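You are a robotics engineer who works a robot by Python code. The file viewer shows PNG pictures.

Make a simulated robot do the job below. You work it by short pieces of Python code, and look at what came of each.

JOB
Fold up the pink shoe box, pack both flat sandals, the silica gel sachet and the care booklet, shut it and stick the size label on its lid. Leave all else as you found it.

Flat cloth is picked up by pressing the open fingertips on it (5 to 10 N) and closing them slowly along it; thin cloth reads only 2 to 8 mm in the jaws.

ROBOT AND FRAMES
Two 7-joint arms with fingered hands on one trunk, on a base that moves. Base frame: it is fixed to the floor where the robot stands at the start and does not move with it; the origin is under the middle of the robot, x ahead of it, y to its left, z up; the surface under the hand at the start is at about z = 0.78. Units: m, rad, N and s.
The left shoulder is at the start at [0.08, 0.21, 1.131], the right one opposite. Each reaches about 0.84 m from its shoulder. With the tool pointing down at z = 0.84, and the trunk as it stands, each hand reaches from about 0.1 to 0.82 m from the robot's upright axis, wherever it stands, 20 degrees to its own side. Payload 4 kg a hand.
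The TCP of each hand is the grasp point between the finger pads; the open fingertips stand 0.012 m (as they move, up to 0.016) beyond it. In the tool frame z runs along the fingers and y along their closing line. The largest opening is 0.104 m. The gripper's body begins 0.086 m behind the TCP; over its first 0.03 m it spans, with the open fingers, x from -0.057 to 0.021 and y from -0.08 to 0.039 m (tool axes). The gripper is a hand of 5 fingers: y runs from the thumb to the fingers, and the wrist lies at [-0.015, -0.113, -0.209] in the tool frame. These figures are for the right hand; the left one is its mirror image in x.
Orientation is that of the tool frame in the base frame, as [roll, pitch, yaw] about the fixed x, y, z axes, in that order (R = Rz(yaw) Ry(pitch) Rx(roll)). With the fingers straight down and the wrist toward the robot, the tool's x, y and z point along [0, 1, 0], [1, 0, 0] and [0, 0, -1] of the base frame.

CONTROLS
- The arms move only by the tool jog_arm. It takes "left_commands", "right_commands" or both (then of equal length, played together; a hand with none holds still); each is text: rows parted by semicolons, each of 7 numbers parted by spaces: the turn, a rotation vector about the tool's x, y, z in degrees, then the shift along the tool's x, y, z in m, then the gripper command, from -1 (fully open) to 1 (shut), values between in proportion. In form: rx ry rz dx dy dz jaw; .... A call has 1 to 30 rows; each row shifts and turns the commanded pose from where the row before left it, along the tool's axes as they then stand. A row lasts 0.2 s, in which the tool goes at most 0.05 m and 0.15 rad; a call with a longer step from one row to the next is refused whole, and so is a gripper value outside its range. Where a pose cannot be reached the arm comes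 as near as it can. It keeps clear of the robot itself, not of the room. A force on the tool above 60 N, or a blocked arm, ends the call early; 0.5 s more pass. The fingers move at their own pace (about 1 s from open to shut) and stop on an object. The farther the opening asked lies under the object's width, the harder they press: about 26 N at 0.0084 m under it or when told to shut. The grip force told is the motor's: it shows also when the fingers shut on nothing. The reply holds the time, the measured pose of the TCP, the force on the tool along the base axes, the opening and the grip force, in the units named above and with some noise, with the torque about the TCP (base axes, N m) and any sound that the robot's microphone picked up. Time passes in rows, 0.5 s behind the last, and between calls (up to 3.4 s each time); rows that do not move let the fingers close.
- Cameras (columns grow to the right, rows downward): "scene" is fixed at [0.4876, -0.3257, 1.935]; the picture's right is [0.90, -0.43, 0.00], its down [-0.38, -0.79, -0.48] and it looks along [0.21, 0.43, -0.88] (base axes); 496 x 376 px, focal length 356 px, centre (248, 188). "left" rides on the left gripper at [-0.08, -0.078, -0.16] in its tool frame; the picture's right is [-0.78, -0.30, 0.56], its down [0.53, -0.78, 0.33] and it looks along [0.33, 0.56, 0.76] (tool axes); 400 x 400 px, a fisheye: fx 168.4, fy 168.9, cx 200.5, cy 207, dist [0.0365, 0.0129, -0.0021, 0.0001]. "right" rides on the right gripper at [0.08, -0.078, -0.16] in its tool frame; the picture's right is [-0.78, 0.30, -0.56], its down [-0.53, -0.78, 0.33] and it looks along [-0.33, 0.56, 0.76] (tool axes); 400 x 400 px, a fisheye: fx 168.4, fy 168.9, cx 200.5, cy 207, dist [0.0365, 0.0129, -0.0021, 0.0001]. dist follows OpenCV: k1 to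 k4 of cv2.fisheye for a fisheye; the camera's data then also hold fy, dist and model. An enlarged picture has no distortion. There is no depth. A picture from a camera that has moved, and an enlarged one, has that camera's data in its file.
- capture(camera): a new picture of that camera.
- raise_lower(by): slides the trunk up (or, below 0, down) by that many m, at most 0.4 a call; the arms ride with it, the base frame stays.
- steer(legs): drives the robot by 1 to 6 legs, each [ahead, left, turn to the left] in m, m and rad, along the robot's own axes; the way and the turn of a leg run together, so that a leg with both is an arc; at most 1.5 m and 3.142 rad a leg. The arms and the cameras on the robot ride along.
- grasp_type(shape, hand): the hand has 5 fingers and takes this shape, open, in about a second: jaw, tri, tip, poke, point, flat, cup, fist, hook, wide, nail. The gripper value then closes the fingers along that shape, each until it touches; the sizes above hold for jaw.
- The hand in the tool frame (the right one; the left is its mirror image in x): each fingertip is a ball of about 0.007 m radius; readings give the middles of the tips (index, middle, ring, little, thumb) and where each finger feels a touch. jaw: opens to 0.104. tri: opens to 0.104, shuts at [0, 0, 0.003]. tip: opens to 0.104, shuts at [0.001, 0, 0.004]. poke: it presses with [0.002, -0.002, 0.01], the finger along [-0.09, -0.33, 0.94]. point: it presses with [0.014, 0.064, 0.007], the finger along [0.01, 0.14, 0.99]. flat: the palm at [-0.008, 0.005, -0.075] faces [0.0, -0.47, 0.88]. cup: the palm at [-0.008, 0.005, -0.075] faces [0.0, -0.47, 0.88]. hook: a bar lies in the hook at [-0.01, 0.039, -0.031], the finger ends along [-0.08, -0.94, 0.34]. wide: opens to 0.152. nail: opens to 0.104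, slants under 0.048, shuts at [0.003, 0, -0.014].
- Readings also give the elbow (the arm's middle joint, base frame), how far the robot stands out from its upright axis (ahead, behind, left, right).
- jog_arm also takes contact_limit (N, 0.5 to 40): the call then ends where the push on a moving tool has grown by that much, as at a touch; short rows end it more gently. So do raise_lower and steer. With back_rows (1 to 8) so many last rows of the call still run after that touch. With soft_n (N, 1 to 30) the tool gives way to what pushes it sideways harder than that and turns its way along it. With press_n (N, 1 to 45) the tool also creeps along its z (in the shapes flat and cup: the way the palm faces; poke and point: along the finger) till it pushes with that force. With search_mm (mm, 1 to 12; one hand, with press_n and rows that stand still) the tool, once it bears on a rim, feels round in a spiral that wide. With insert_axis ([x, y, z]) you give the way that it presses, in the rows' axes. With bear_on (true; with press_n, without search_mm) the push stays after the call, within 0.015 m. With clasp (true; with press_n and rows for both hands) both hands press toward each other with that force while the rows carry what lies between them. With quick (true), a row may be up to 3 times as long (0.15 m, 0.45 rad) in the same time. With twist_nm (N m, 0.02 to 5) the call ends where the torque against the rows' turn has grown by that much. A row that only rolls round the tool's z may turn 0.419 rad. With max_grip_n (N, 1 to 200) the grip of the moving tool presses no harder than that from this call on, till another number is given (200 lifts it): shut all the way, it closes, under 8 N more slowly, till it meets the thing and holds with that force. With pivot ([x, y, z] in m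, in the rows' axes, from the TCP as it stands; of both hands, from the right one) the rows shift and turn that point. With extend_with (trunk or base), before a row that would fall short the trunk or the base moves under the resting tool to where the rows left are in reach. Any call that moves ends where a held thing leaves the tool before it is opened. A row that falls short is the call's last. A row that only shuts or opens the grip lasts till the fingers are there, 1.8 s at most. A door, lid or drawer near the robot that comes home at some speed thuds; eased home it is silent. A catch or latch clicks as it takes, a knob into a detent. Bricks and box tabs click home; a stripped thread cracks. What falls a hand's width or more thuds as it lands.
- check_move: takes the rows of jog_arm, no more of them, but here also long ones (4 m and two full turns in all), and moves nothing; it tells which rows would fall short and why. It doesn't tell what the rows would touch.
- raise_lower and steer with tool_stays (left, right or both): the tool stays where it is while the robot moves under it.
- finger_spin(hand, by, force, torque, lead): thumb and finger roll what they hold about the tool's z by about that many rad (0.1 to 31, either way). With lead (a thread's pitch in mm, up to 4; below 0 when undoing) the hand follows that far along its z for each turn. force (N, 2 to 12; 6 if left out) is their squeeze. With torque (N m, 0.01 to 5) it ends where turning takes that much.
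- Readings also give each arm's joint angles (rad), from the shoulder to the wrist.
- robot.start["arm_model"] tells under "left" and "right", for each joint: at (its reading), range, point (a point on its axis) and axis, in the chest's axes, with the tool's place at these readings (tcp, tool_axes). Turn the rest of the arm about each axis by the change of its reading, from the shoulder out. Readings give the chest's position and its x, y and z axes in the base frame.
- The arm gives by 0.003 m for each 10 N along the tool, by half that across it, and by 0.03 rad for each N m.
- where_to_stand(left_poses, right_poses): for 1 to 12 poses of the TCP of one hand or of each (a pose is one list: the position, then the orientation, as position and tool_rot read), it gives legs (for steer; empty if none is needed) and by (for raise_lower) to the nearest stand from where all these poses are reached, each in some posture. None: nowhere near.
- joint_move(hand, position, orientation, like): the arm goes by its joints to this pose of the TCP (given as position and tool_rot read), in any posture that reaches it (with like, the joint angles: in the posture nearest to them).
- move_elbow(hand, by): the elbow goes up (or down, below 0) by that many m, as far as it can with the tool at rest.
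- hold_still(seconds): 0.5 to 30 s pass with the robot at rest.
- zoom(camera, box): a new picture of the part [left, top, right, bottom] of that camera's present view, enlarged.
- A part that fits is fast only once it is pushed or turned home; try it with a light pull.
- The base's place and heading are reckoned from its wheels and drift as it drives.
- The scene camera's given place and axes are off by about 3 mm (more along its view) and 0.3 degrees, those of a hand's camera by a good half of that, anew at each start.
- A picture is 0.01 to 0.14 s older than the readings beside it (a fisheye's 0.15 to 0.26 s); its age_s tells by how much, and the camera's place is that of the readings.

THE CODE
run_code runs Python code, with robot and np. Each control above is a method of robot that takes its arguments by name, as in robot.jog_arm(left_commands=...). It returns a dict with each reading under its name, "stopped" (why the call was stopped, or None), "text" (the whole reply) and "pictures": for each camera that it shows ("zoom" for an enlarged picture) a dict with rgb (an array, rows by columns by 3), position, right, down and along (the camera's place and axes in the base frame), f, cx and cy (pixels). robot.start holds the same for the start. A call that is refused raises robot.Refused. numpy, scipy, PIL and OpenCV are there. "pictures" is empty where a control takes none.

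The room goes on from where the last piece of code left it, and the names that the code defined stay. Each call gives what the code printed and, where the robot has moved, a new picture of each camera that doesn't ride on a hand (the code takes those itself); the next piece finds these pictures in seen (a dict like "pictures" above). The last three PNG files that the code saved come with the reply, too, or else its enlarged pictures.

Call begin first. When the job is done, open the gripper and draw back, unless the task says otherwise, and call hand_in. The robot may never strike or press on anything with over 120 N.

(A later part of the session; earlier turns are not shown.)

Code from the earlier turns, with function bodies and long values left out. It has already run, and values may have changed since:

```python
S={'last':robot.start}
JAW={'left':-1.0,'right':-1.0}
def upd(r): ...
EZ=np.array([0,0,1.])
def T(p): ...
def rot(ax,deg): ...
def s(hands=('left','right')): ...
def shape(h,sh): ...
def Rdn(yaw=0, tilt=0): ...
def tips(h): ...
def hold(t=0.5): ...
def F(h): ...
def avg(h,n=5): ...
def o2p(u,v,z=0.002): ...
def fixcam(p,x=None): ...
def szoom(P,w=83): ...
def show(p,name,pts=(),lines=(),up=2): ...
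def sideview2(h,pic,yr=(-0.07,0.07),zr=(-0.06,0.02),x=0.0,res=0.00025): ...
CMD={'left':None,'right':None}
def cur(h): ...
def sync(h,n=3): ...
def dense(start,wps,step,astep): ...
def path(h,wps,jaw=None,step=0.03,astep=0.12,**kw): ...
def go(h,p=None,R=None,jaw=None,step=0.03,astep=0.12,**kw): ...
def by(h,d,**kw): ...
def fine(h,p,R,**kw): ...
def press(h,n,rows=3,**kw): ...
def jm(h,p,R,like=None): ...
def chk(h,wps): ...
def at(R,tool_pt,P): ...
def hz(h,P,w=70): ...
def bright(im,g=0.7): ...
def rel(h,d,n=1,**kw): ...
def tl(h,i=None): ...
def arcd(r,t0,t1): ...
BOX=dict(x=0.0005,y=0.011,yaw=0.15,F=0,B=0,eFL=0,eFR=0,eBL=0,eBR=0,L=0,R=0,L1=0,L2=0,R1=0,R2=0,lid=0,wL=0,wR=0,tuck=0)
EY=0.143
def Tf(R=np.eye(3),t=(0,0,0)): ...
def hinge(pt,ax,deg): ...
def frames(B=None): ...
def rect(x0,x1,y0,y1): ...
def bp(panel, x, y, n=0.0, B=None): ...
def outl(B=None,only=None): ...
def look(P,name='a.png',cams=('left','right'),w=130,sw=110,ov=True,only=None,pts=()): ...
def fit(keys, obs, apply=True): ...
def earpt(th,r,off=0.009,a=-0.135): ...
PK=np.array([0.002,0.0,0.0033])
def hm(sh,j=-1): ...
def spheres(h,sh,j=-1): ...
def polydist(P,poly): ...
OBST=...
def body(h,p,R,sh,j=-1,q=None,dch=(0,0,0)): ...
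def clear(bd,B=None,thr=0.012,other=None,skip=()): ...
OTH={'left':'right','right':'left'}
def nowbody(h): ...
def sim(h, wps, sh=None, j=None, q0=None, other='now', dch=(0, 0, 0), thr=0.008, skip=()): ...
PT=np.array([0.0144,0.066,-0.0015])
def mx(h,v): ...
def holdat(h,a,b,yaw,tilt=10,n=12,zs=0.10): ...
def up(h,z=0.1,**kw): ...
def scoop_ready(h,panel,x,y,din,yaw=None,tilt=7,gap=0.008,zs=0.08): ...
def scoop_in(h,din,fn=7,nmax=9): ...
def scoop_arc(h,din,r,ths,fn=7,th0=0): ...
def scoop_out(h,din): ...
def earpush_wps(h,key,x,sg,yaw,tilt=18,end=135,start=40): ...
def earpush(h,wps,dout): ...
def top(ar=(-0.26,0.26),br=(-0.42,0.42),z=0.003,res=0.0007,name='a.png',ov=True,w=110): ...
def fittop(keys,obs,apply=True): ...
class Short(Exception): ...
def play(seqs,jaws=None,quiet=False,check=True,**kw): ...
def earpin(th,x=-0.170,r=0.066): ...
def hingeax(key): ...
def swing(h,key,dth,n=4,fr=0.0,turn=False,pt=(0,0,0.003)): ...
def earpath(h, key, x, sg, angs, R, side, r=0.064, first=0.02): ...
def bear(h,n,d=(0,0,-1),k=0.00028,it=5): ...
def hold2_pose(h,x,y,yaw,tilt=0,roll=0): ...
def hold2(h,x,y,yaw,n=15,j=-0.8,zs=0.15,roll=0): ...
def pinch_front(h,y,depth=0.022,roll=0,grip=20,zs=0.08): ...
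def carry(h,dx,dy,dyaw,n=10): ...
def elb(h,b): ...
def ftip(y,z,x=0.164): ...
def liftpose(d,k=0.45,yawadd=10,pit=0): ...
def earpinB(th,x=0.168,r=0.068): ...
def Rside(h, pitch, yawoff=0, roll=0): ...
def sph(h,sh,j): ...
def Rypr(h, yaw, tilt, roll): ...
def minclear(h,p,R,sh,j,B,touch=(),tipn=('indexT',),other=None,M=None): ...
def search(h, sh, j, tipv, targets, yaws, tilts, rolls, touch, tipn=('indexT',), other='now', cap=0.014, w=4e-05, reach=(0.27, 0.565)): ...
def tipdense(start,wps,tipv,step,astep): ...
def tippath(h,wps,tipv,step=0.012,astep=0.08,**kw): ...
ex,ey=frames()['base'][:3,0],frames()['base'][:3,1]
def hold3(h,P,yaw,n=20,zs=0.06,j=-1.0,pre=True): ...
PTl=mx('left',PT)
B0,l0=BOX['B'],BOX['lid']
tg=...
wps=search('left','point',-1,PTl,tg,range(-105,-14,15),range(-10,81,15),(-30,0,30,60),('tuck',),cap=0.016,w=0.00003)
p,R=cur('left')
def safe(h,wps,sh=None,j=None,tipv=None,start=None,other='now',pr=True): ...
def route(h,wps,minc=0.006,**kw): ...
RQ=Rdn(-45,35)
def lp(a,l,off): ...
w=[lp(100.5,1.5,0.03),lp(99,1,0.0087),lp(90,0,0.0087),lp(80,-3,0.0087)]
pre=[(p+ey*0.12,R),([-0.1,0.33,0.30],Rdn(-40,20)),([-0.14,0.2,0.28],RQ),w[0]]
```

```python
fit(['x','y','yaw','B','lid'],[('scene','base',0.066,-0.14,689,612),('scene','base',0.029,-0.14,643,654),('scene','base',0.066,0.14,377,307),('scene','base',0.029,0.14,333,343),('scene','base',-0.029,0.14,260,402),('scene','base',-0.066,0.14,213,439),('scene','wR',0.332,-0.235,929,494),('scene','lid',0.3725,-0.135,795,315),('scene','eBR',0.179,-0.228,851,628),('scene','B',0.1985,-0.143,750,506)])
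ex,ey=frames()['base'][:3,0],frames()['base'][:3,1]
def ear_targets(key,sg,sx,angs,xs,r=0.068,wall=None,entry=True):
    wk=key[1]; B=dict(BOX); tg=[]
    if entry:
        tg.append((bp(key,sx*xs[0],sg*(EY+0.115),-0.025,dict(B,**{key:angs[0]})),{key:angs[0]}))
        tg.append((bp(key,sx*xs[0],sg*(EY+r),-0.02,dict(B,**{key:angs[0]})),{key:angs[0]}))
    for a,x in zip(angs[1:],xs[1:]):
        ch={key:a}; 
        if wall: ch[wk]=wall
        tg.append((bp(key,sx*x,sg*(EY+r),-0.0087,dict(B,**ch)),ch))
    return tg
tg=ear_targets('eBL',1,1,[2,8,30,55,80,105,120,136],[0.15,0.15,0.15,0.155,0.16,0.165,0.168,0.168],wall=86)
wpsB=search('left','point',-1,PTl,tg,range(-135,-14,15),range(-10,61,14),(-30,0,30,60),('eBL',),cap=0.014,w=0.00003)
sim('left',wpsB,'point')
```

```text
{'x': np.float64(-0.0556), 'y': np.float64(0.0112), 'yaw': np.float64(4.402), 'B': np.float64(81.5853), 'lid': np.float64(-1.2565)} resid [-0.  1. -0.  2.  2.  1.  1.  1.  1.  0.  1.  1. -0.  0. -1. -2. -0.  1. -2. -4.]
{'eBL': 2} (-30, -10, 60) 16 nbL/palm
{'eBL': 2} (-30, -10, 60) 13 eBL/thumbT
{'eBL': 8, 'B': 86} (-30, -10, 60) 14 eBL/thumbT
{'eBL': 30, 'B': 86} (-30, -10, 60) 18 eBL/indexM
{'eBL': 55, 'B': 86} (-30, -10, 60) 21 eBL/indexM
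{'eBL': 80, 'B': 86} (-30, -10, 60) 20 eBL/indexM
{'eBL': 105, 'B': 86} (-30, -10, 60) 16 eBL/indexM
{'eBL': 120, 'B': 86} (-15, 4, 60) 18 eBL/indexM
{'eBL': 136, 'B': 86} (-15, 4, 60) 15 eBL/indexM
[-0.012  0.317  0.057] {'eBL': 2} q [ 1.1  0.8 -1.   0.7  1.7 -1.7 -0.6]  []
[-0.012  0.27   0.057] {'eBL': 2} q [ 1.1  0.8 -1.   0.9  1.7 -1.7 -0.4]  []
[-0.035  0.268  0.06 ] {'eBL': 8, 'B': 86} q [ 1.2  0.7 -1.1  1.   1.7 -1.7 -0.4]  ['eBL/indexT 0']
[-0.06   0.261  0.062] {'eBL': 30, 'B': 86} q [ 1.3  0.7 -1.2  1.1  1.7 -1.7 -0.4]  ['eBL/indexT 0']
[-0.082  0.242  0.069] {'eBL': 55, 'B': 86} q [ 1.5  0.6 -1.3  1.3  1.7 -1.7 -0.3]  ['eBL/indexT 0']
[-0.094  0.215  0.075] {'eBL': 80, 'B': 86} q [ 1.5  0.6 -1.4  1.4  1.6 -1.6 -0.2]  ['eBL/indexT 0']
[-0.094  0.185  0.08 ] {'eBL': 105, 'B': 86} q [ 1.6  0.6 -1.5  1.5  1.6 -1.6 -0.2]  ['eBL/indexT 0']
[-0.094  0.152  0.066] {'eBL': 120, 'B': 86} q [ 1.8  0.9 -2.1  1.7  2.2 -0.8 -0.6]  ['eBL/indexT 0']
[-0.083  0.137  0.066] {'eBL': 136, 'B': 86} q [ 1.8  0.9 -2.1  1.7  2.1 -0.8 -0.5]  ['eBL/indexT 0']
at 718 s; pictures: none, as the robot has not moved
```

```python
w0=wpsB[0]
pre=[([-0.12,0.27,0.25],Rdn(-40,20)),(w0[0]+[-0.02,0.01,0.10],w0[1]),w0]
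print(chk('left',[x[:2] for x in pre+wpsB[1:]]))
route('left',pre); print(T(S['last']['left_elbow'])); fine('left',*w0[:2]); tippath('left',wpsB[1:2],PTl,step=0.01); print(F('left').round(1))
for w in wpsB[2:]:
    tippath('left',[w],PTl,step=0.01); print(w[2],F('left').round(1),F('right').round(1))
    if np.linalg.norm(F('left'))>6: break
BOX.update(w[2]); look(bp('base',0.03,0.1,0.05),cams=('scene','right'),w=110,sw=110);
```

```text
every row is in reach
clear: ['112 lid/indexT', '35 wL/indexT', '16 nbL/palm']
[-0.2692  0.4069  0.214 ]
[ 0.1  0.8 -0.2]
{'eBL': 8, 'B': 86} [ 1.   0.2 -0.7] [-0.9 -1.  20.1]
{'eBL': 30, 'B': 86} [ 1.5 -0.2 -0.3] [-1.1 -1.4 19.8]
{'eBL': 55, 'B': 86} [1.1 4.9 0.3] [ 0.1 -1.4 20. ]
{'eBL': 80, 'B': 86} [0.8 2.7 0. ] [-0.4 -0.5 19.4]
{'eBL': 105, 'B': 86} [0.5 1.3 0.5] [ 0.  -0.6 20.1]
{'eBL': 120, 'B': 86} [1.  0.2 0.4] [ 0.5  0.1 19.8]
{'eBL': 136, 'B': 86} [-0.7  1.1  0.3] [-0.7 -0.2 20.1]
at 747 s; pictures: scene, a.png
```

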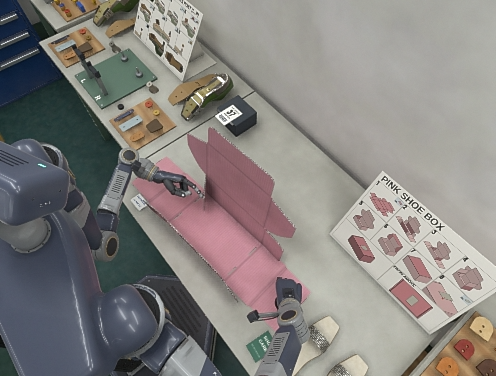

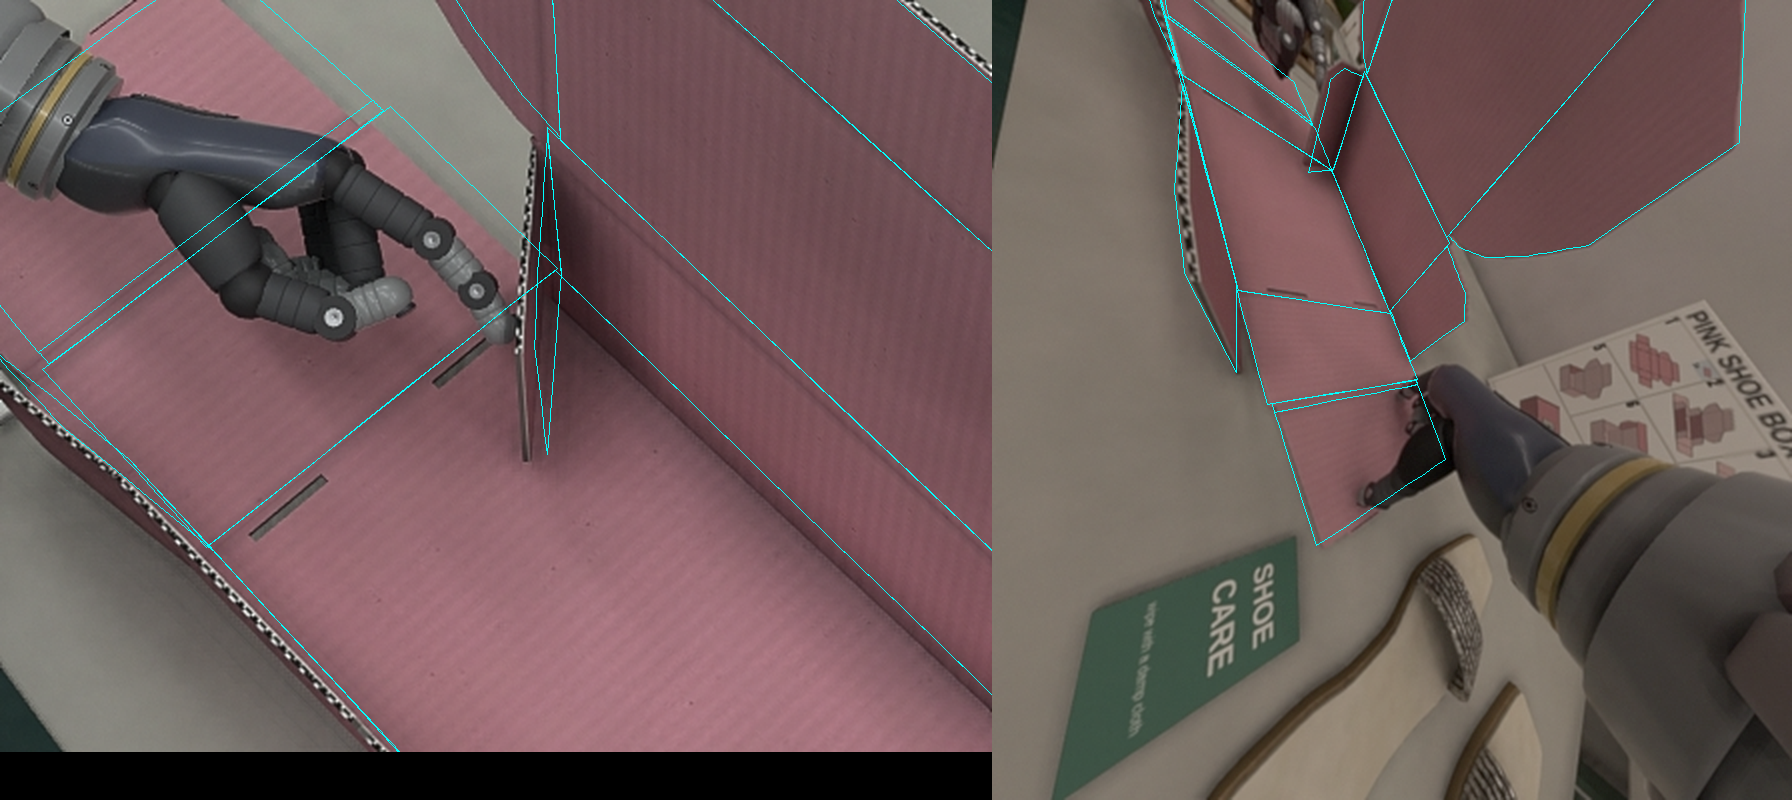

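```python
tippath('left',[wpsB[-2],(wpsB[-3][0]+ey*0.02,wpsB[-3][1]),(wpsB[-3][0]+ey*0.075+[0,0,0.03],wpsB[-3][1])],PTl,step=0.012)
BOX.update(eBL=95,B=87); look(bp('base',0.0,0.14,0.05),cams=('scene','left'),w=150,sw=130);
```

```text
at 755 s; pictures: scene, a.png
```

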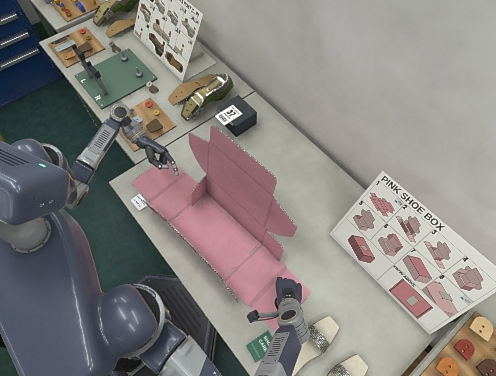

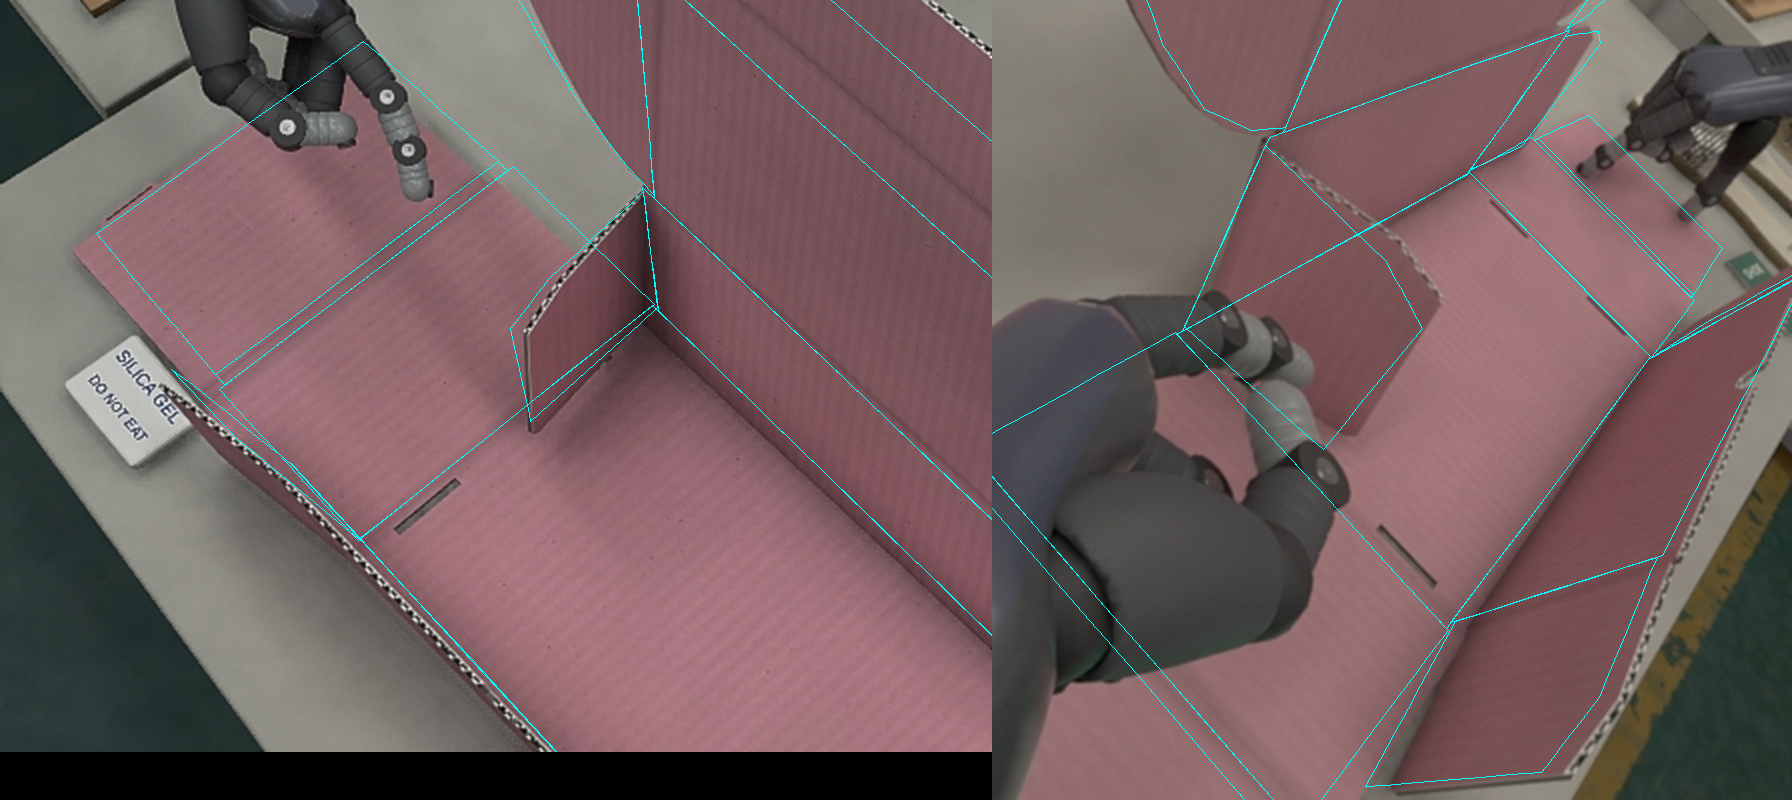

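```python
fit(['x','y','yaw','B','eBL','F','eFL'],[('scene','base',-0.029,0.14,459,481),('scene','base',-0.066,0.14,397,531),('scene','L2',-0.083,0.3685,72,253),('scene','eBL',0.179,0.228,527,331),('scene','B',0.1985,0.143,642,192),('scene','eFL',-0.179,0.228,162,387),('left','eBL',0.179,0.228,1440,299),('left','base',-0.029,0.14,1380,527),('left','base',-0.066,0.14,1435,584),('left','base',0.066,-0.14,1491,201),('left','base',-0.066,-0.14,1624,333),('left','eFL',-0.179,0.228,1573,775),('left','F',-0.197,0.143,1678,560)])
ex,ey=frames()['base'][:3,0],frames()['base'][:3,1]
tg=[(bp('eFL',-0.168,EY+0.066,-0.025)+[0,0,0.05],{}),(bp('eFL',-0.168,EY+0.066,-0.022),{})]+ear_targets('eFL',1,-1,[0,5,30,55,80,105,128],[0.168]*7,r=0.066,wall=88,entry=False)
wpsF=search('left','point',-1,PTl,tg,range(-120,1,15),range(-10,51,12),(-30,0,30),('eFL',),cap=0.014,w=0.00003,reach=(0.33,0.565))
sim('left',wpsF,'point'); print(chk('left',[(wpsF[0][0]+[0,0,0.04],wpsF[0][1])]+[x[:2] for x in wpsF]))
```

```text
{'x': np.float64(-0.06), 'y': np.float64(0.0089), 'yaw': np.float64(6.0424), 'B': np.float64(81.4517), 'eBL': np.float64(100.9069), 'F': np.float64(84.65), 'eFL': np.float64(-6.7251)} resid [ 2.  2.  3.  3.  4.  5.  0.  2.  3. -7.  2.  0.  2.  3. -2.  2.  0.  4. -2. -1.  1.  2. -4.  4.  0. -1.]
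{} (-75, 38, -30) 47 eFL/indexM
{} (-75, 38, -30) 25 eFL/indexM
{'eFL': 5, 'F': 88} (-75, 38, -30) 15 eFL/indexM
{'eFL': 30, 'F': 88} (-90, 38, -30) 16 eFL/indexM
{'eFL': 55, 'F': 88} (-105, 38, -30) 18 eFL/indexM
{'eFL': 80, 'F': 88} (-105, 38, -30) 18 nbL/wrist
{'eFL': 105, 'F': 88} (-105, 38, -30) 18 eFL/indexM
{'eFL': 128, 'F': 88} (-105, 38, -30) 14 eFL/indexM
[-0.212  0.257  0.091] {} q [ 1.8  0.1 -0.8  1.7  1.4 -2.  -1.8] UNREACH 0.117 0.15 []
[-0.209  0.258  0.041] {} q [ 0.1 -0.5  0.9  1.7  1.7 -1.9 -2.3]  []
[-0.178  0.264  0.044] {'eFL': 5, 'F': 88} q [-0.1 -0.5  1.   1.6  1.8 -1.7 -2.2]  ['eFL/indexT 0']
[-0.135  0.261  0.045] {'eFL': 30, 'F': 88} q [-0.8 -0.4  1.4  1.5  1.8 -1.8 -2.2]  ['eFL/indexT 0']
[-0.096  0.242  0.046] {'eFL': 55, 'F': 88} q [-1.4 -0.6  1.6  1.3  2.  -1.7 -2.2]  ['eFL/indexT 0']
[-0.079  0.218  0.046] {'eFL': 80, 'F': 88} q [-1.5 -0.6  1.6  1.3  2.  -1.6 -2.2]  ['eFL/indexT 0']
[-0.073  0.19   0.046] {'eFL': 105, 'F': 88} q [-1.5 -0.5  1.5  1.4  1.9 -1.6 -2.2]  ['eFL/indexT 0']
[-0.079  0.164  0.046] {'eFL': 128, 'F': 88} q [-1.4 -0.5  1.5  1.4  1.9 -1.6 -2.2]  ['eFL/indexT 0']
left hand would fall short: row 1, 2, 3, 4, 5 (row 1: joint 1, 5 at its end (1 is at the shoulder); short by 0.056 m and 0.803 rad; another posture of the arm reaches the last pose; with extend_with the robot looks for a place from which the rows are in reach)
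at 757 s; pictures: scene
```

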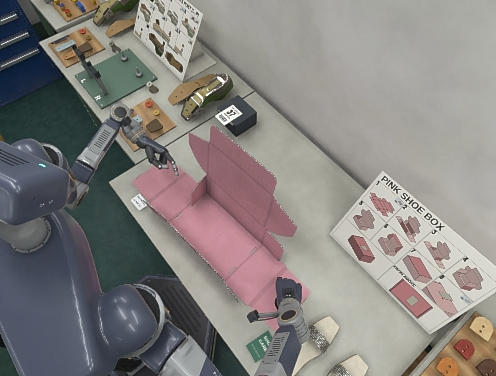

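```python
P=bp('L2',0.0,0.314); Rl=Rdn(BOX['yaw']-50,0)
w=[([-0.05,0.33,0.16],Rdn(-45,5)),(P*[1,1,0]+[0,0,0.075],Rl)]
print(chk('left',w+[(P*[1,1,0]+[0,0,0.0135],Rl)])); safe('left',w); safe('left',[(P*[1,1,0]+[0,0,0.03],Rl)],'tip',-1,start=w[-1])
```

```text
every row is in reach
clear: ['44 wL/indexT', '50 wL/indexM']
clear: ['17 L2/indexT']
at 759 s; pictures: scene
```

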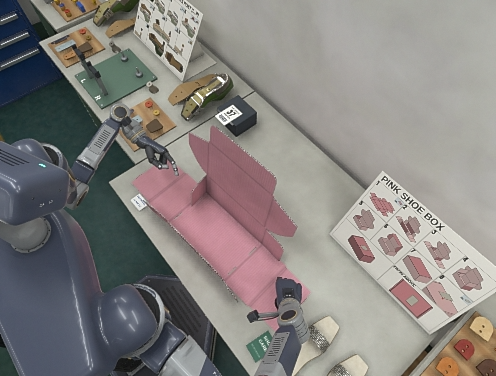

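```python
route('left',w); hold3('left',P,BOX['yaw']-50,n=8,pre=False)
press('right',8,rows=5); print(F('left').round(1),F('right').round(1))
def slide2(x,y,yaw,n=12):
    c=np.array([BOX['x'],BOX['y'],0]); seq={}
    for h in('left','right'):
        CMD[h]=None; p,R=cur(h); seq[h]=[]
        for k in range(1,n+1):
            t=k/n; Q=rot(EZ,(yaw-BOX['yaw'])*t); seq[h].append((c+Q@(p-c)+t*np.array([x-c[0],y-c[1],0]),Q@R))
    play(seq,press_n=8); BOX.update(x=x,y=y,yaw=yaw); print(F('left').round(1),F('right').round(1))
slide2(-0.033,0.008,0.5)
press('left',20,rows=6,bear_on=True); up('right',0.08); print(F('left').round(1))
look(bp('base',0.0,-0.02,0.05),cams=('scene','right'),w=170,sw=170);
```

```text
clear: ['44 wL/indexT', '50 wL/indexM']
left hold [-0.0923  0.3215  0.0105] [-0.5  0.9  7. ] [[-0.0003, 0.0584, 0.0079], None, None, None, [0.0002, -0.0601, 0.0085]] [-0.0007  0.0589  0.0015  0.0006 -0.0604  0.0002]
[ 0.3 -0.4  8.3] [2.2 1.3 8.5]
[-3.5  1.4  8. ] [-1.5  1.2  8.1]
  !! right off by [ 0.0022 -0.0024 -0.0039] 0.01 F [-0.2 -0.1  0.4]
[-4.5  1.4 20.3]
at 786 s; pictures: scene, a.png
```

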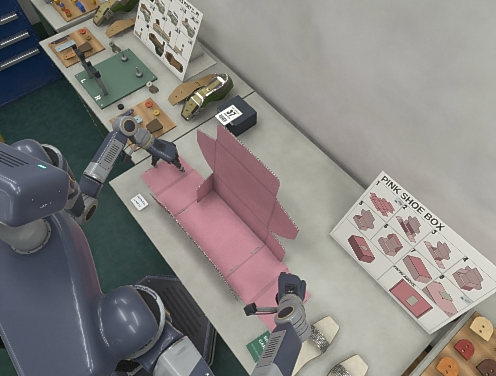

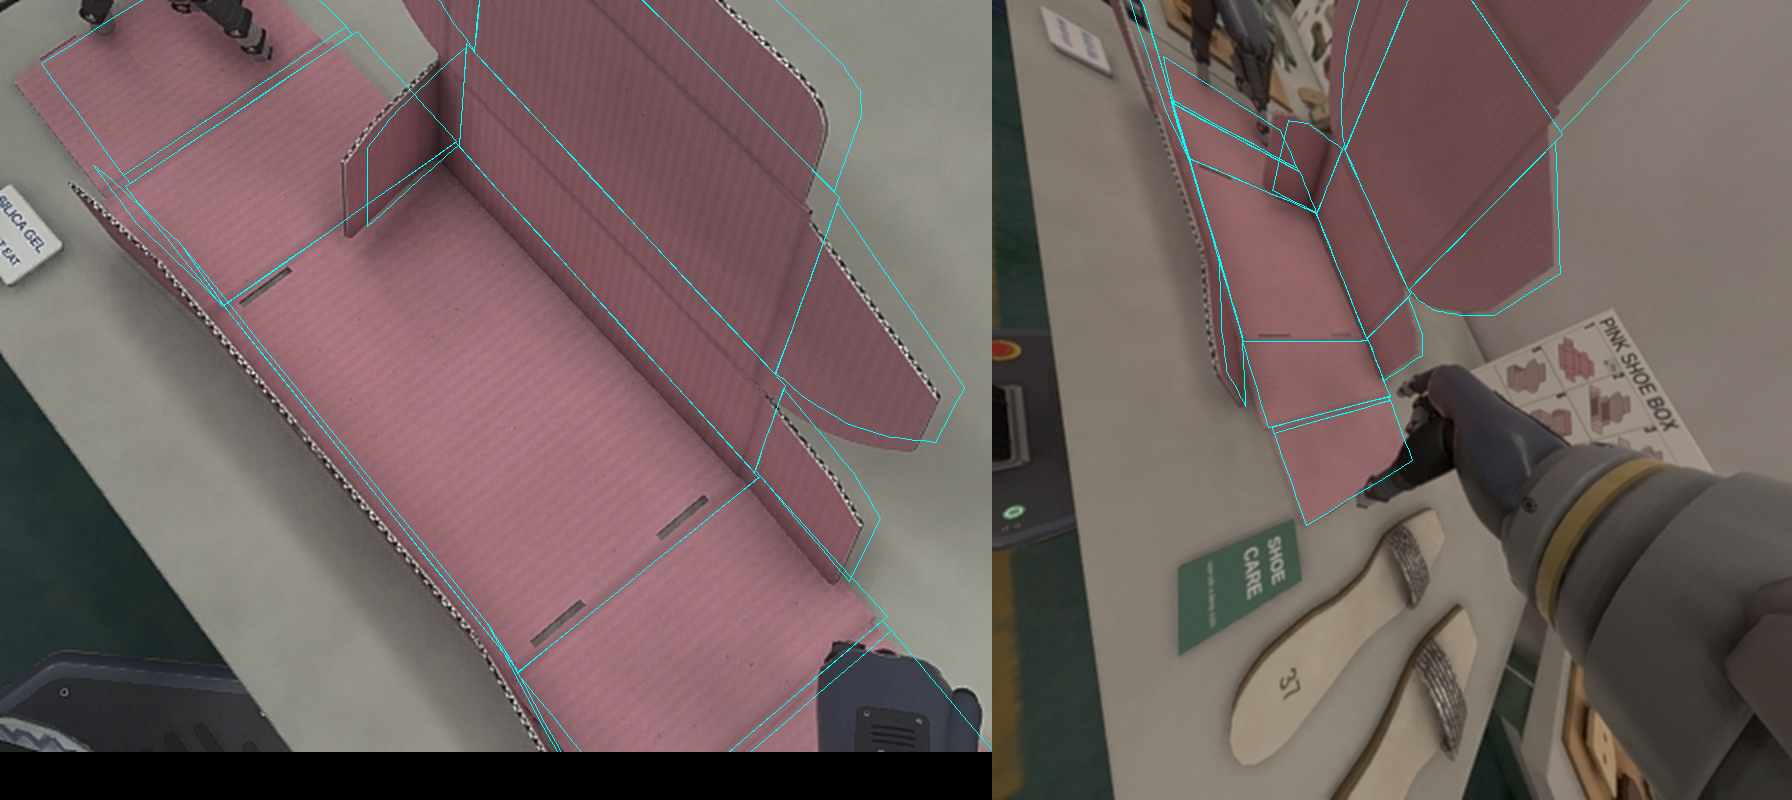

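```python
fit(['x','y','yaw','B','eBL','F','eBR'],[('scene','base',-0.029,0.14,290,270),('scene','base',-0.066,0.14,242,304),('scene','L2',-0.083,0.3685,15,84),('scene','base',0.066,-0.14,706,498),('scene','base',0.029,-0.14,659,538),('scene','base',-0.029,-0.14,583,602),('scene','base',-0.066,-0.14,533,644),('scene','eBL',0.179,0.228,344,161),('scene','B',0.1985,0.143,437,63),('scene','eFL',-0.179,0.228,72,184),('scene','eBR',0.179,-0.228,862,523),('scene','wR',0.332,-0.235,939,398),('scene','lid',0.3725,-0.135,809,210)])
ex,ey=frames()['base'][:3,0],frames()['base'][:3,1]
OBST['sachet']=([-0.225,0.245,0],[-0.16,0.32,0.01])
tg=ear_targets('eBR',-1,1,[2,8,30,55,80,105,118,130],[0.15,0.15,0.15,0.155,0.16,0.165,0.168,0.168],wall=84)
wpsB=search('right','point',-1,PT,tg,range(15,136,15),range(-10,61,14),(-30,0,30,60),('eBR',),cap=0.014,w=0.00003,reach=(0.3,0.565))
sim('right',wpsB,'point')
w0=wpsB[0]; pre=[(w0[0]+[-0.02,-0.01,0.08],w0[1]),w0]; safe('right',pre,'point')
print(chk('right',[x[:2] for x in pre+wpsB[1:]]))
```

```text
{'x': np.float64(-0.0446), 'y': np.float64(0.009), 'yaw': np.float64(1.9066), 'B': np.float64(83.1531), 'eBL': np.float64(100.7199), 'F': np.float64(85.0294), 'eBR': np.float64(2.6155)} resid [ 1.  0.  0.  2.  0. -2.  1.  0.  1.  1.  0.  1.  0.  2. -2.  3.  1. -7. -1. -1.  1.  1. -0. -1. -1.  0.]
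{'eBR': 2} (30, -10, 60) 31 sandals/palm
{'eBR': 2} (30, 4, 60) 13 eBR/thumbT
{'eBR': 8, 'B': 84} (45, -10, 60) 15 eBR/thumbT
{'eBR': 30, 'B': 84} (30, 4, 60) 16 eBR/indexM
{'eBR': 55, 'B': 84} (30, 4, 60) 20 eBR/indexM
{'eBR': 80, 'B': 84} (30, 4, 60) 21 eBR/indexM
{'eBR': 105, 'B': 84} (30, 4, 60) 19 eBR/indexM
{'eBR': 118, 'B': 84} (30, 4, 60) 17 eBR/indexM
{'eBR': 130, 'B': 84} (30, 4, 60) 14 eBR/indexM
[ 0.026 -0.285  0.058] {'eBR': 2} q [ 1.   1.  -1.4  0.7  2.1 -1.5 -0.6]  []
[ 0.023 -0.236  0.042] {'eBR': 2} q [ 1.   0.8 -1.3  0.8  2.  -1.5 -0.7]  []
[ 0.014 -0.251  0.06 ] {'eBR': 8, 'B': 84} q [ 0.8  1.  -1.2  0.6  1.9 -1.7 -0.7]  ['eBR/indexT 0']
[-0.022 -0.232  0.047] {'eBR': 30, 'B': 84} q [ 1.2  0.7 -1.2  1.   1.8 -1.5 -0.6]  ['eBR/indexT 0']
[-0.046 -0.216  0.054] {'eBR': 55, 'B': 84} q [ 1.4  0.6 -1.3  1.2  1.8 -1.6 -0.6]  ['eBR/indexT 0']
[-0.061 -0.191  0.061] {'eBR': 80, 'B': 84} q [ 1.5  0.5 -1.3  1.3  1.7 -1.5 -0.5]  ['eBR/indexT 0']
[-0.064 -0.161  0.066] {'eBR': 105, 'B': 84} q [ 1.5  0.4 -1.3  1.4  1.6 -1.5 -0.4]  ['eBR/indexT 0']
[-0.06  -0.146  0.068] {'eBR': 118, 'B': 84} q [ 1.5  0.4 -1.3  1.4  1.6 -1.5 -0.4]  ['eBR/indexT 0']
[-0.054 -0.133  0.068] {'eBR': 130, 'B': 84} q [ 1.4  0.4 -1.3  1.4  1.6 -1.5 -0.4]  ['eBR/indexT 0']
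clear: ['43 eBR/indexT', '29 eBR/indexT']
every row is in reach
at 789 s; pictures: scene
```

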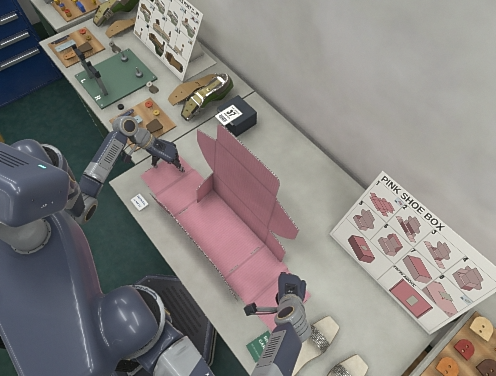

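```python
Rk=Rypr('right',35,0,60)
wpsB=[(at(Rk,PT,P),Rk,ch) for P,ch in tg]; sim('right',wpsB[:3]+wpsB[-1:],'point',thr=0.012)
w0=wpsB[0]; pre=[(w0[0]+[-0.02,-0.01,0.08],w0[1]),w0]
go('right',*pre[0]); shape('right','point'); route('right',pre[1:]); print(T(S['last']['right_elbow'])); fine('right',*w0[:2]); tippath('right',wpsB[1:2],PT,step=0.01); print(F('right').round(1))
for w in wpsB[2:]:
    tippath('right',[w],PT,step=0.01); print(w[2],F('right').round(1),F('left').round(1))
    if np.linalg.norm(F('right'))>6: break
tippath('right',[wpsB[-2],(wpsB[-3][0]-ey*0.02,wpsB[-3][1]),(wpsB[-3][0]-ey*0.075+[0,0,0.04],wpsB[-3][1])],PT,step=0.012)
BOX.update(eBR=95,B=84); look(bp('base',0.0,-0.1,0.05),cams=('scene','right'),w=150,sw=130);
```

```text
[ 0.031 -0.288  0.046] {'eBR': 2} q [ 0.8  1.  -1.3  0.4  2.1 -1.7 -0.9]  []
[ 0.026 -0.241  0.046] {'eBR': 2} q [ 0.9  0.9 -1.2  0.7  2.  -1.6 -0.7]  ['eBR/thumbT 10']
[ 0.007 -0.242  0.049] {'eBR': 8, 'B': 84} q [ 1.   0.8 -1.2  0.8  1.9 -1.6 -0.7]  ['eBR/indexT 0']
[-0.051 -0.138  0.072] {'eBR': 130, 'B': 84} q [ 1.3  0.6 -1.4  1.4  1.7 -1.5 -0.4]  ['eBR/indexT 0']
clear: ['16 sandals/palm']
[-0.2086 -0.4171  0.2753]
[-0.6 -0.   1.5]
{'eBR': 8, 'B': 84} [ 0.2 -0.   0.8] [-1.9  1.3 19.6]
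{'eBR': 30, 'B': 84} [ 0.4 -0.6  0.4] [-2.8  1.9 19.7]
{'eBR': 55, 'B': 84} [ 0.7 -0.5 -0.3] [-4.   1.5 20.4]
{'eBR': 80, 'B': 84} [ 0.5 -0.1  0.1] [-3.3  1.5 20.1]
{'eBR': 105, 'B': 84} [ 1.5 -1.1  0.2] [-2.7  0.8 19. ]
{'eBR': 118, 'B': 84} [ 0.4 -0.2 -0.4] [-1.5  0.4 20.2]
{'eBR': 130, 'B': 84} [-0.2 -1.6  0.5] [-2.5  1.  19.7]
at 823 s; pictures: scene, a.png
```

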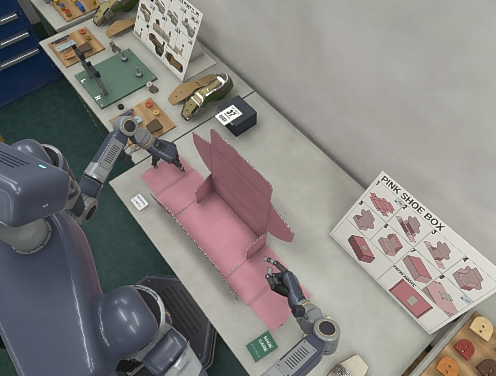

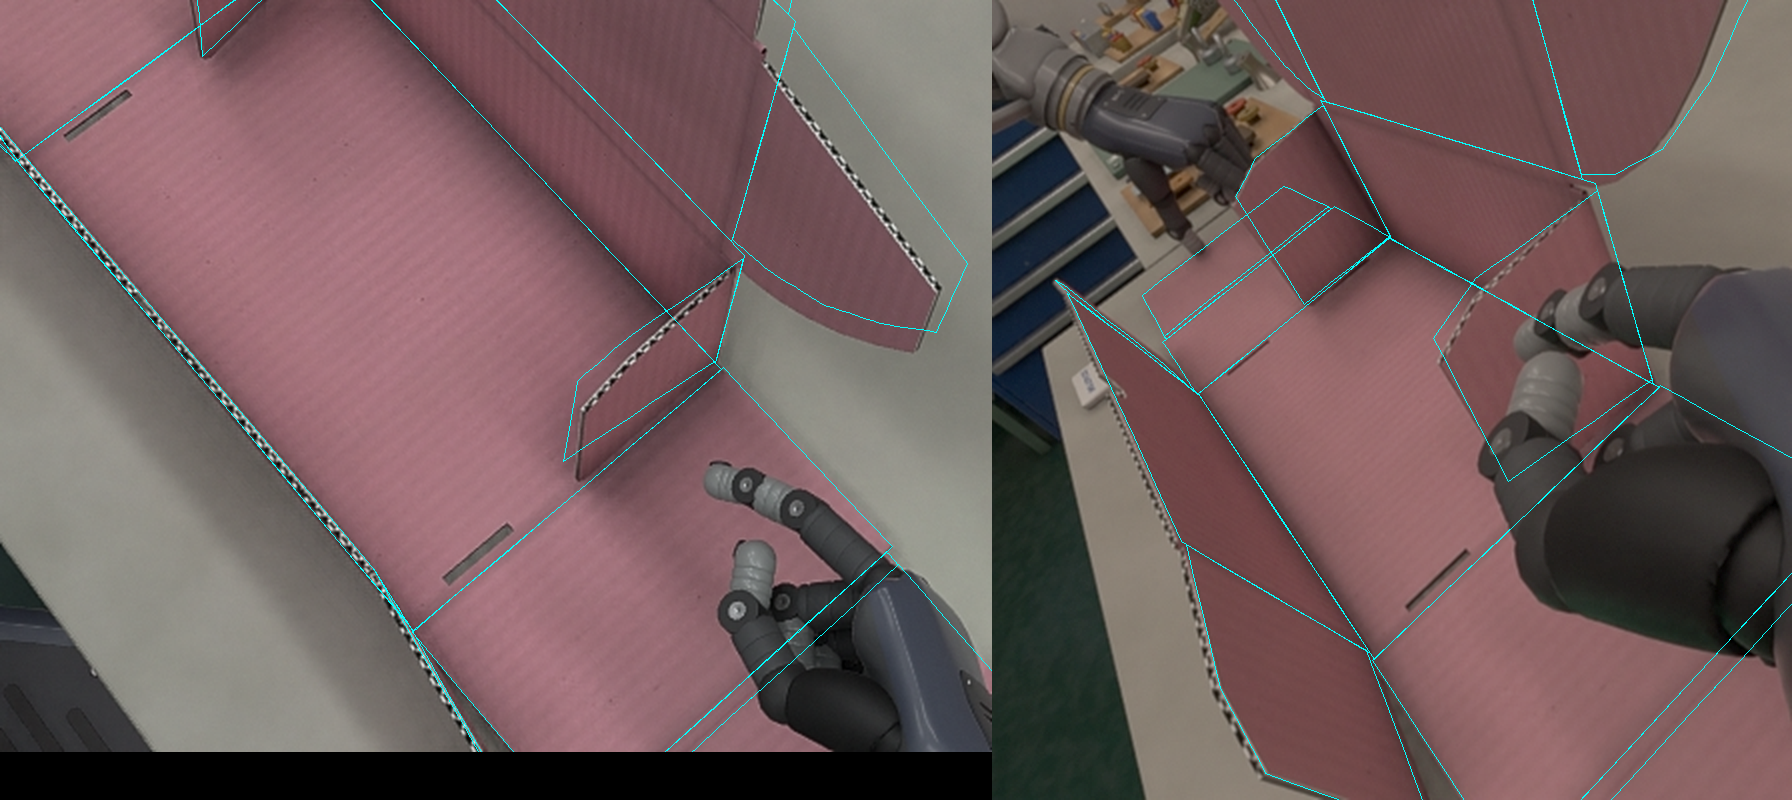

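```python
fit(['x','y','yaw','B','eBR'],[('scene','base',-0.029,0.14,129,93),('scene','base',-0.066,0.14,66,137),('scene','base',-0.029,-0.14,511,526),('scene','base',-0.066,-0.14,446,581),('scene','eBR',0.179,-0.228,583,409),('scene','wR',0.332,-0.235,939,289),('scene','lid',0.3725,-0.135,765,49),('right','eBR',0.179,-0.228,1441,362)])
route('right',[([-0.08,-0.30,0.2],Rypr('right',50,15,0))])
r=upd(robot.steer(legs=[[-0.075,0.005,0]],tool_stays='left')); CMD.update(left=None,right=None); print(r['stopped'],T(r['chest position'])); s()
ex,ey=frames()['base'][:3,0],frames()['base'][:3,1]
tg=[(bp('eFR',-0.168,-EY-0.066,-0.025)+[0,0,0.05],{}),(bp('eFR',-0.168,-EY-0.066,-0.022),{})]+ear_targets('eFR',-1,-1,[0,5,30,55,80,105,120,134],[0.168]*8,r=0.066,wall=88,entry=False)
wpsF=search('right','point',-1,PT,tg,range(15,91,15),range(-10,39,12),(-15,0,15),('eFR',),cap=0.011,w=0.00005,reach=(0.33,0.565))
sim('right',wpsF,'point'); print(chk('right',[(wpsF[0][0]+[0,0,0.04],wpsF[0][1])]+[x[:2] for x in wpsF]))
look(bp('base',0.0,-0.1,0.05),cams=('scene','right'),w=150,sw=130);
```

```text
{'x': np.float64(-0.0438), 'y': np.float64(0.0092), 'yaw': np.float64(1.7324), 'B': np.float64(87.4372), 'eBR': np.float64(88.7514)} resid [ 2. -1.  2.  2.  0.  1. -0.  1. -1.  1.  1. -2. -2. -3. -1.  2.]
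clear: ['59 wR/indexM']
None [-0.5163  0.0037  0.4252]
t 829.9 stopped: None {}
  left p [-0.035   0.3222  0.0121] z [ 0.02 -0.01 -1.  ] y [ 0.65 -0.76  0.02] F [-3.3  0.1 19.6] gap 0.0849 gf 0.0 q [ 1.13  0.56 -0.91  1.34  1.03 -1.39 -1.14] {'left_touch': [[-0.0042, 0.0548, 0.0103], None, None, None, [-0.0012, -0.0622, 0.008]]}
  right p [-0.1579 -0.2969  0.2012] z [ 0.17  0.2  -0.97] y [0.62 0.74 0.26] F [-0.2 -0.  -0.2] gap 0.0959 gf 0.1 q [ 1.86  1.64 -1.82  1.98  2.4  -0.77 -1.23] {}
{} (75, 38, -15) 46 eFR/indexM
{} (75, 38, -15) 21 eFR/indexM
{'eFR': 5, 'F': 88} (75, 38, -15) 12 eFR/indexM
{'eFR': 30, 'F': 88} (75, 38, -15) 16 eFR/indexM
{'eFR': 55, 'F': 88} (75, 38, -15) 18 eFR/indexM
{'eFR': 80, 'F': 88} (75, 38, -15) 17 eFR/indexM
{'eFR': 105, 'F': 88} (75, 38, -15) 14 eFR/indexM
{'eFR': 120, 'F': 88} (75, 38, 0) 15 eFR/indexM
{'eFR': 134, 'F': 88} (75, 38, 0) 12 eFR/indexM
[-0.17  -0.254  0.088] {} q [ 1.8  1.2 -2.2  1.6  2.7 -1.  -2.3]  []
[-0.167 -0.254  0.038] {} q [ 1.8  1.  -2.2  1.5  2.6 -1.1 -2.3]  []
[-0.133 -0.258  0.041] {'eFR': 5, 'F': 88} q [ 1.8  0.9 -1.9  1.4  2.3 -1.2 -2.1]  ['eFR/indexT 0']
[-0.104 -0.253  0.042] {'eFR': 30, 'F': 88} q [ 1.7  0.7 -1.7  1.3  2.2 -1.2 -2. ]  ['eFR/indexT 0']
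[-0.081 -0.235  0.043] {'eFR': 55, 'F': 88} q [ 1.6  0.6 -1.6  1.3  2.  -1.3 -1.9]  ['eFR/indexT 0']
[-0.068 -0.21   0.043] {'eFR': 80, 'F': 88} q [ 1.6  0.5 -1.5  1.3  1.9 -1.3 -1.9]  ['eFR/indexT 0']
[-0.066 -0.181  0.043] {'eFR': 105, 'F': 88} q [ 1.6  0.4 -1.5  1.4  1.8 -1.3 -1.8]  ['eFR/indexT 0']
[-0.07  -0.162  0.04 ] {'eFR': 120, 'F': 88} q [ 1.3  0.5 -1.3  1.2  1.9 -1.4 -1.7]  ['eFR/indexT 0']
[-0.079 -0.148  0.04 ] {'eFR': 134, 'F': 88} q [ 1.3  0.5 -1.3  1.3  1.8 -1.4 -1.7]  ['eFR/indexT 0']
every row is in reach
at 834 s; pictures: scene, a.png
```

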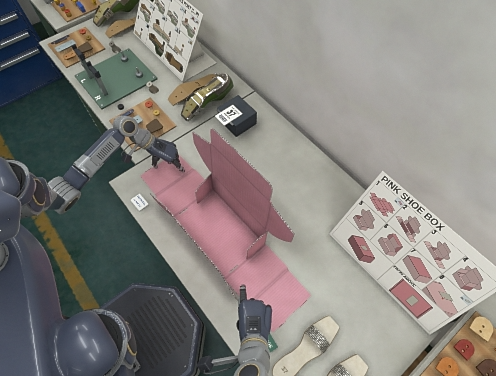

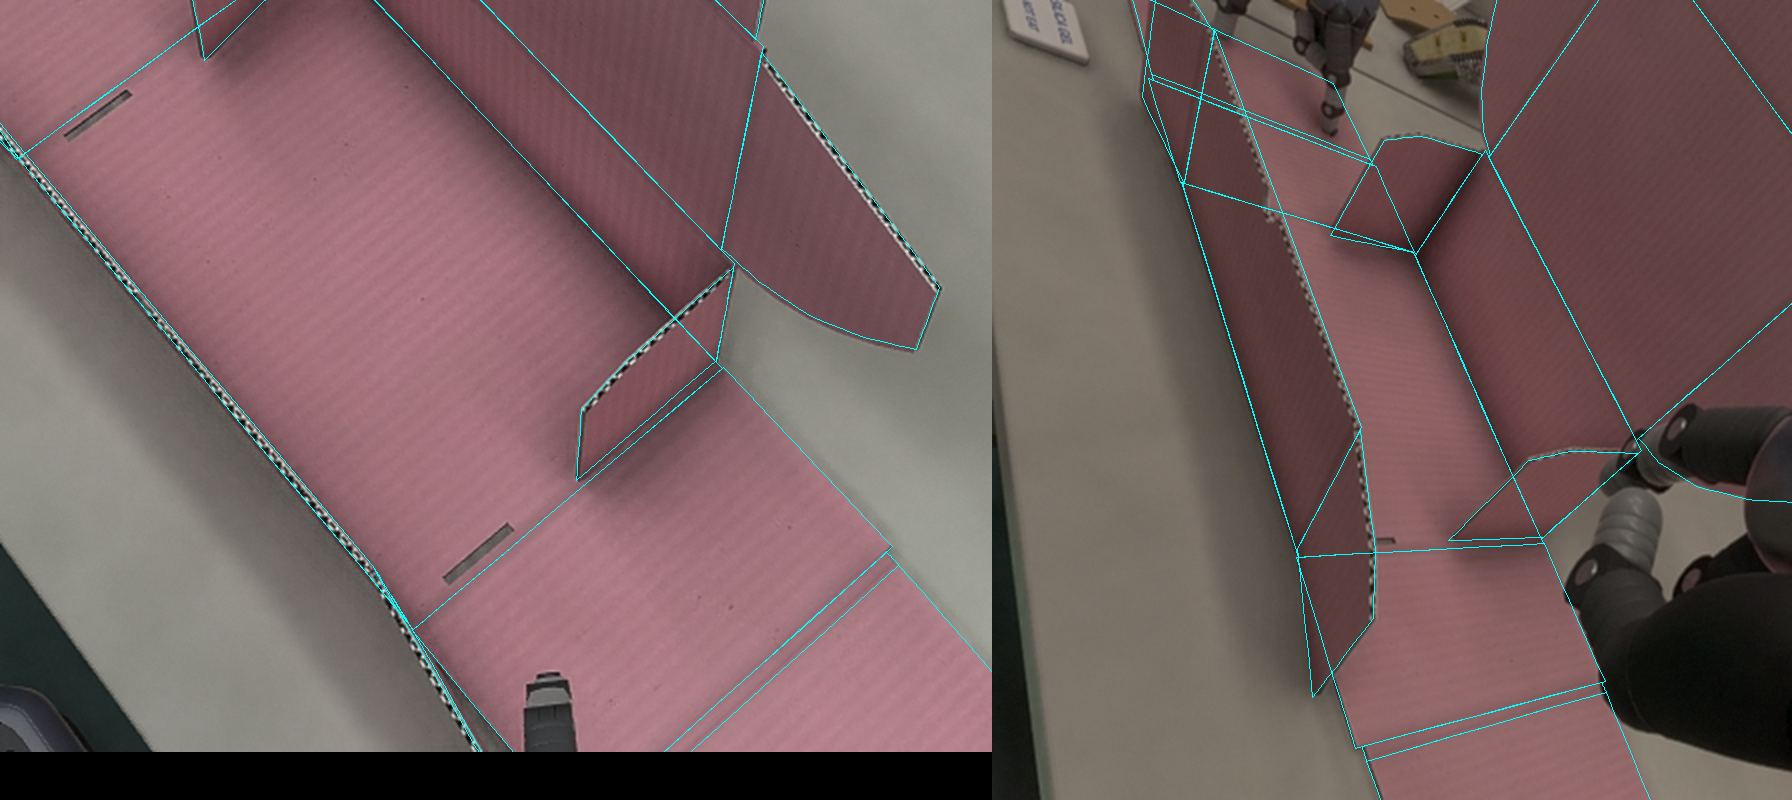

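```python
RP=Rdn(45,8)
def fear(h,sd,RP,end):
    sg=1 if sd=='L' else -1
    w=[(at(RP,mx(h,PK),bp('eF'+sd,-0.172,sg*(EY+0.064),-0.022)),RP,{})]
    for a in(5,30,55,80,105,120,end):
        ch={'eF'+sd:a,'F':88}; w.append((at(RP,mx(h,PK),bp('eF'+sd,-0.172,sg*(EY+0.064),-0.0087,dict(BOX,**ch))),RP,ch))
    return w
w=fear('right','R',RP,135); sim('right',w,'poke'); print(chk('right',[(w[0][0]+[0,0,0.06],RP)]+[x[:2] for x in w]))
go('right',w[0][0]+[0,0,0.07],RP); shape('right','poke'); fine('right',*w[0][:2],step=0.015)
for x in w[1:]:
    go('right',*x[:2],step=0.01); print(x[2],F('right').round(1))
    if np.linalg.norm(F('right'))>6: break
path('right',[w[-2][:2],(w[-3][0]-ey*0.015,RP),(w[-4][0]-ey*0.03+[0,0,0.02],RP),(w[-4][0]-ey*0.06+[0,0,0.07],RP)],step=0.012)
BOX.update(eFR=92,F=88); look(bp('base',0.0,-0.1,0.05),cams=('scene','right'),w=150,sw=130);
```

```text
[-0.166 -0.199  0.084] {} q [ 1.6  1.4 -2.2  2.1  1.2 -0.4 -0.1]  ['eFR/middleM 7']
[-0.132 -0.203  0.087] {'eFR': 5, 'F': 88} q [ 1.5  1.4 -2.1  2.   1.3 -0.4 -0.2]  ['eFR/indexM -6']
[-0.104 -0.197  0.088] {'eFR': 30, 'F': 88} q [ 1.4  1.4 -2.   2.   1.3 -0.5 -0.2]  ['eFR/indexM -8']
[-0.082 -0.181  0.089] {'eFR': 55, 'F': 88} q [ 1.3  1.3 -2.   1.9  1.3 -0.5 -0.2]  ['eFR/indexM -8']
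[-0.069 -0.156  0.089] {'eFR': 80, 'F': 88} q [ 1.3  1.2 -1.9  1.9  1.2 -0.6 -0.1]  ['eFR/indexM -7']
[-0.067 -0.128  0.089] {'eFR': 105, 'F': 88} q [ 1.2  1.1 -1.8  1.9  1.  -0.7  0. ]  ['eFR/indexM -4']
[-0.072 -0.112  0.089] {'eFR': 120, 'F': 88} q [ 1.2  1.  -1.8  1.9  0.9 -0.8  0.1]  ['eFR/indexM -2']
[-0.081 -0.098  0.089] {'eFR': 135, 'F': 88} q [ 1.2  1.  -1.8  1.9  0.9 -0.8  0.1]  ['eFR/indexT -0']
right hand would fall short: row 1 (row 1: the arm would meet the robot's body; short by 0.029 m and 0.035 rad; another posture of the arm reaches the last pose; with extend_with the robot looks for a place from which the rows are in reach)
Traceback (most recent call last):
  File "code98", line 10, in <module>
    go('right',w[0][0]+[0,0,0.07],RP); shape('right','poke'); fine('right',*w[0][:2],step=0.015)
    ~~^^^^^^^^^^^^^^^^^^^^^^^^^^^^^^^
  File "code19", line 39, in go
    def go(h,p=None,R=None,jaw=None,step=0.03,astep=0.12,**kw): return path(h,[(p,R)],jaw,step,astep,**kw)
                                                                       ~~~~^^^^^^^^^^^^^^^^^^^^^^^^^^^^^^^
  File "code19", line 38, in path
    return play({h:dense(cur(h),wps,step,astep)},**kw)
  File "code34", line 9, in play
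    if 'fall short' in t: raise Short(t.split('\n')[0][:400])
                          ^^^^^^^^^^^^^^^^^^^^^^^^^^^^^^^^^^^
Short: right hand would fall short: row 3 (row 3: the arm would meet the robot's body; short by 0.006 m and 0.0 rad; another posture of the arm reaches the last pose; with extend_with the robot looks for a place from which the rows are in reach)
at 837 s; pictures: scene
```

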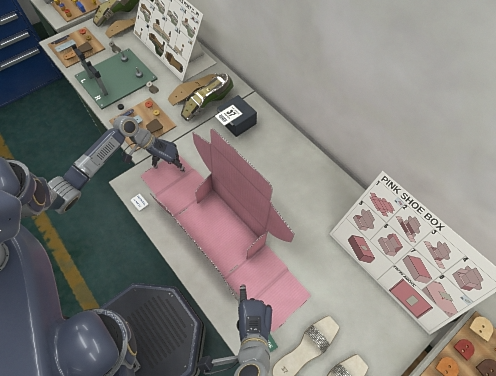

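```python
print(T(S['last']['right_elbow'])); elb('right',-0.2)
RP=Rdn(50,20); w=fear('right','R',RP,135); sim('right',w,'poke'); print(chk('right',[(w[0][0]+[0,0,0.06],RP)]+[x[:2] for x in w]))
```

```text
[-0.5364 -0.4864  0.4516]
right elbow [-0.5364 -0.4864  0.4516] [ 1.86  1.64 -1.82  1.98  2.4  -0.77 -1.23]
[-0.166 -0.199  0.084] {} q [ 1.8  1.3 -2.2  2.   2.  -0.4 -1.2]  []
[-0.132 -0.203  0.087] {'eFR': 5, 'F': 88} q [ 1.7  1.2 -2.1  1.9  2.  -0.4 -1.1]  ['eFR/indexM -3']
[-0.105 -0.198  0.088] {'eFR': 30, 'F': 88} q [ 1.6  1.2 -2.   1.9  1.9 -0.5 -1. ]  ['eFR/indexM -4']
[-0.082 -0.181  0.089] {'eFR': 55, 'F': 88} q [ 1.5  1.2 -2.   1.8  1.8 -0.5 -0.9]  ['eFR/indexM -5']
[-0.069 -0.156  0.089] {'eFR': 80, 'F': 88} q [ 1.4  1.2 -2.   1.8  1.6 -0.4 -0.7]  ['eFR/indexM -4']
[-0.067 -0.129  0.089] {'eFR': 105, 'F': 88} q [ 1.3  1.1 -2.   1.9  1.4 -0.4 -0.5]  ['eFR/indexM -3']
[-0.072 -0.112  0.089] {'eFR': 120, 'F': 88} q [ 1.3  1.1 -2.   1.9  1.3 -0.4 -0.3]  ['eFR/indexM -2']
[-0.081 -0.098  0.089] {'eFR': 135, 'F': 88} q [ 1.3  1.  -2.   1.9  1.1 -0.5 -0.3]  ['F/thumbP 7', 'eFR/thumbM -2']
every row is in reach
at 840 s; pictures: scene
```

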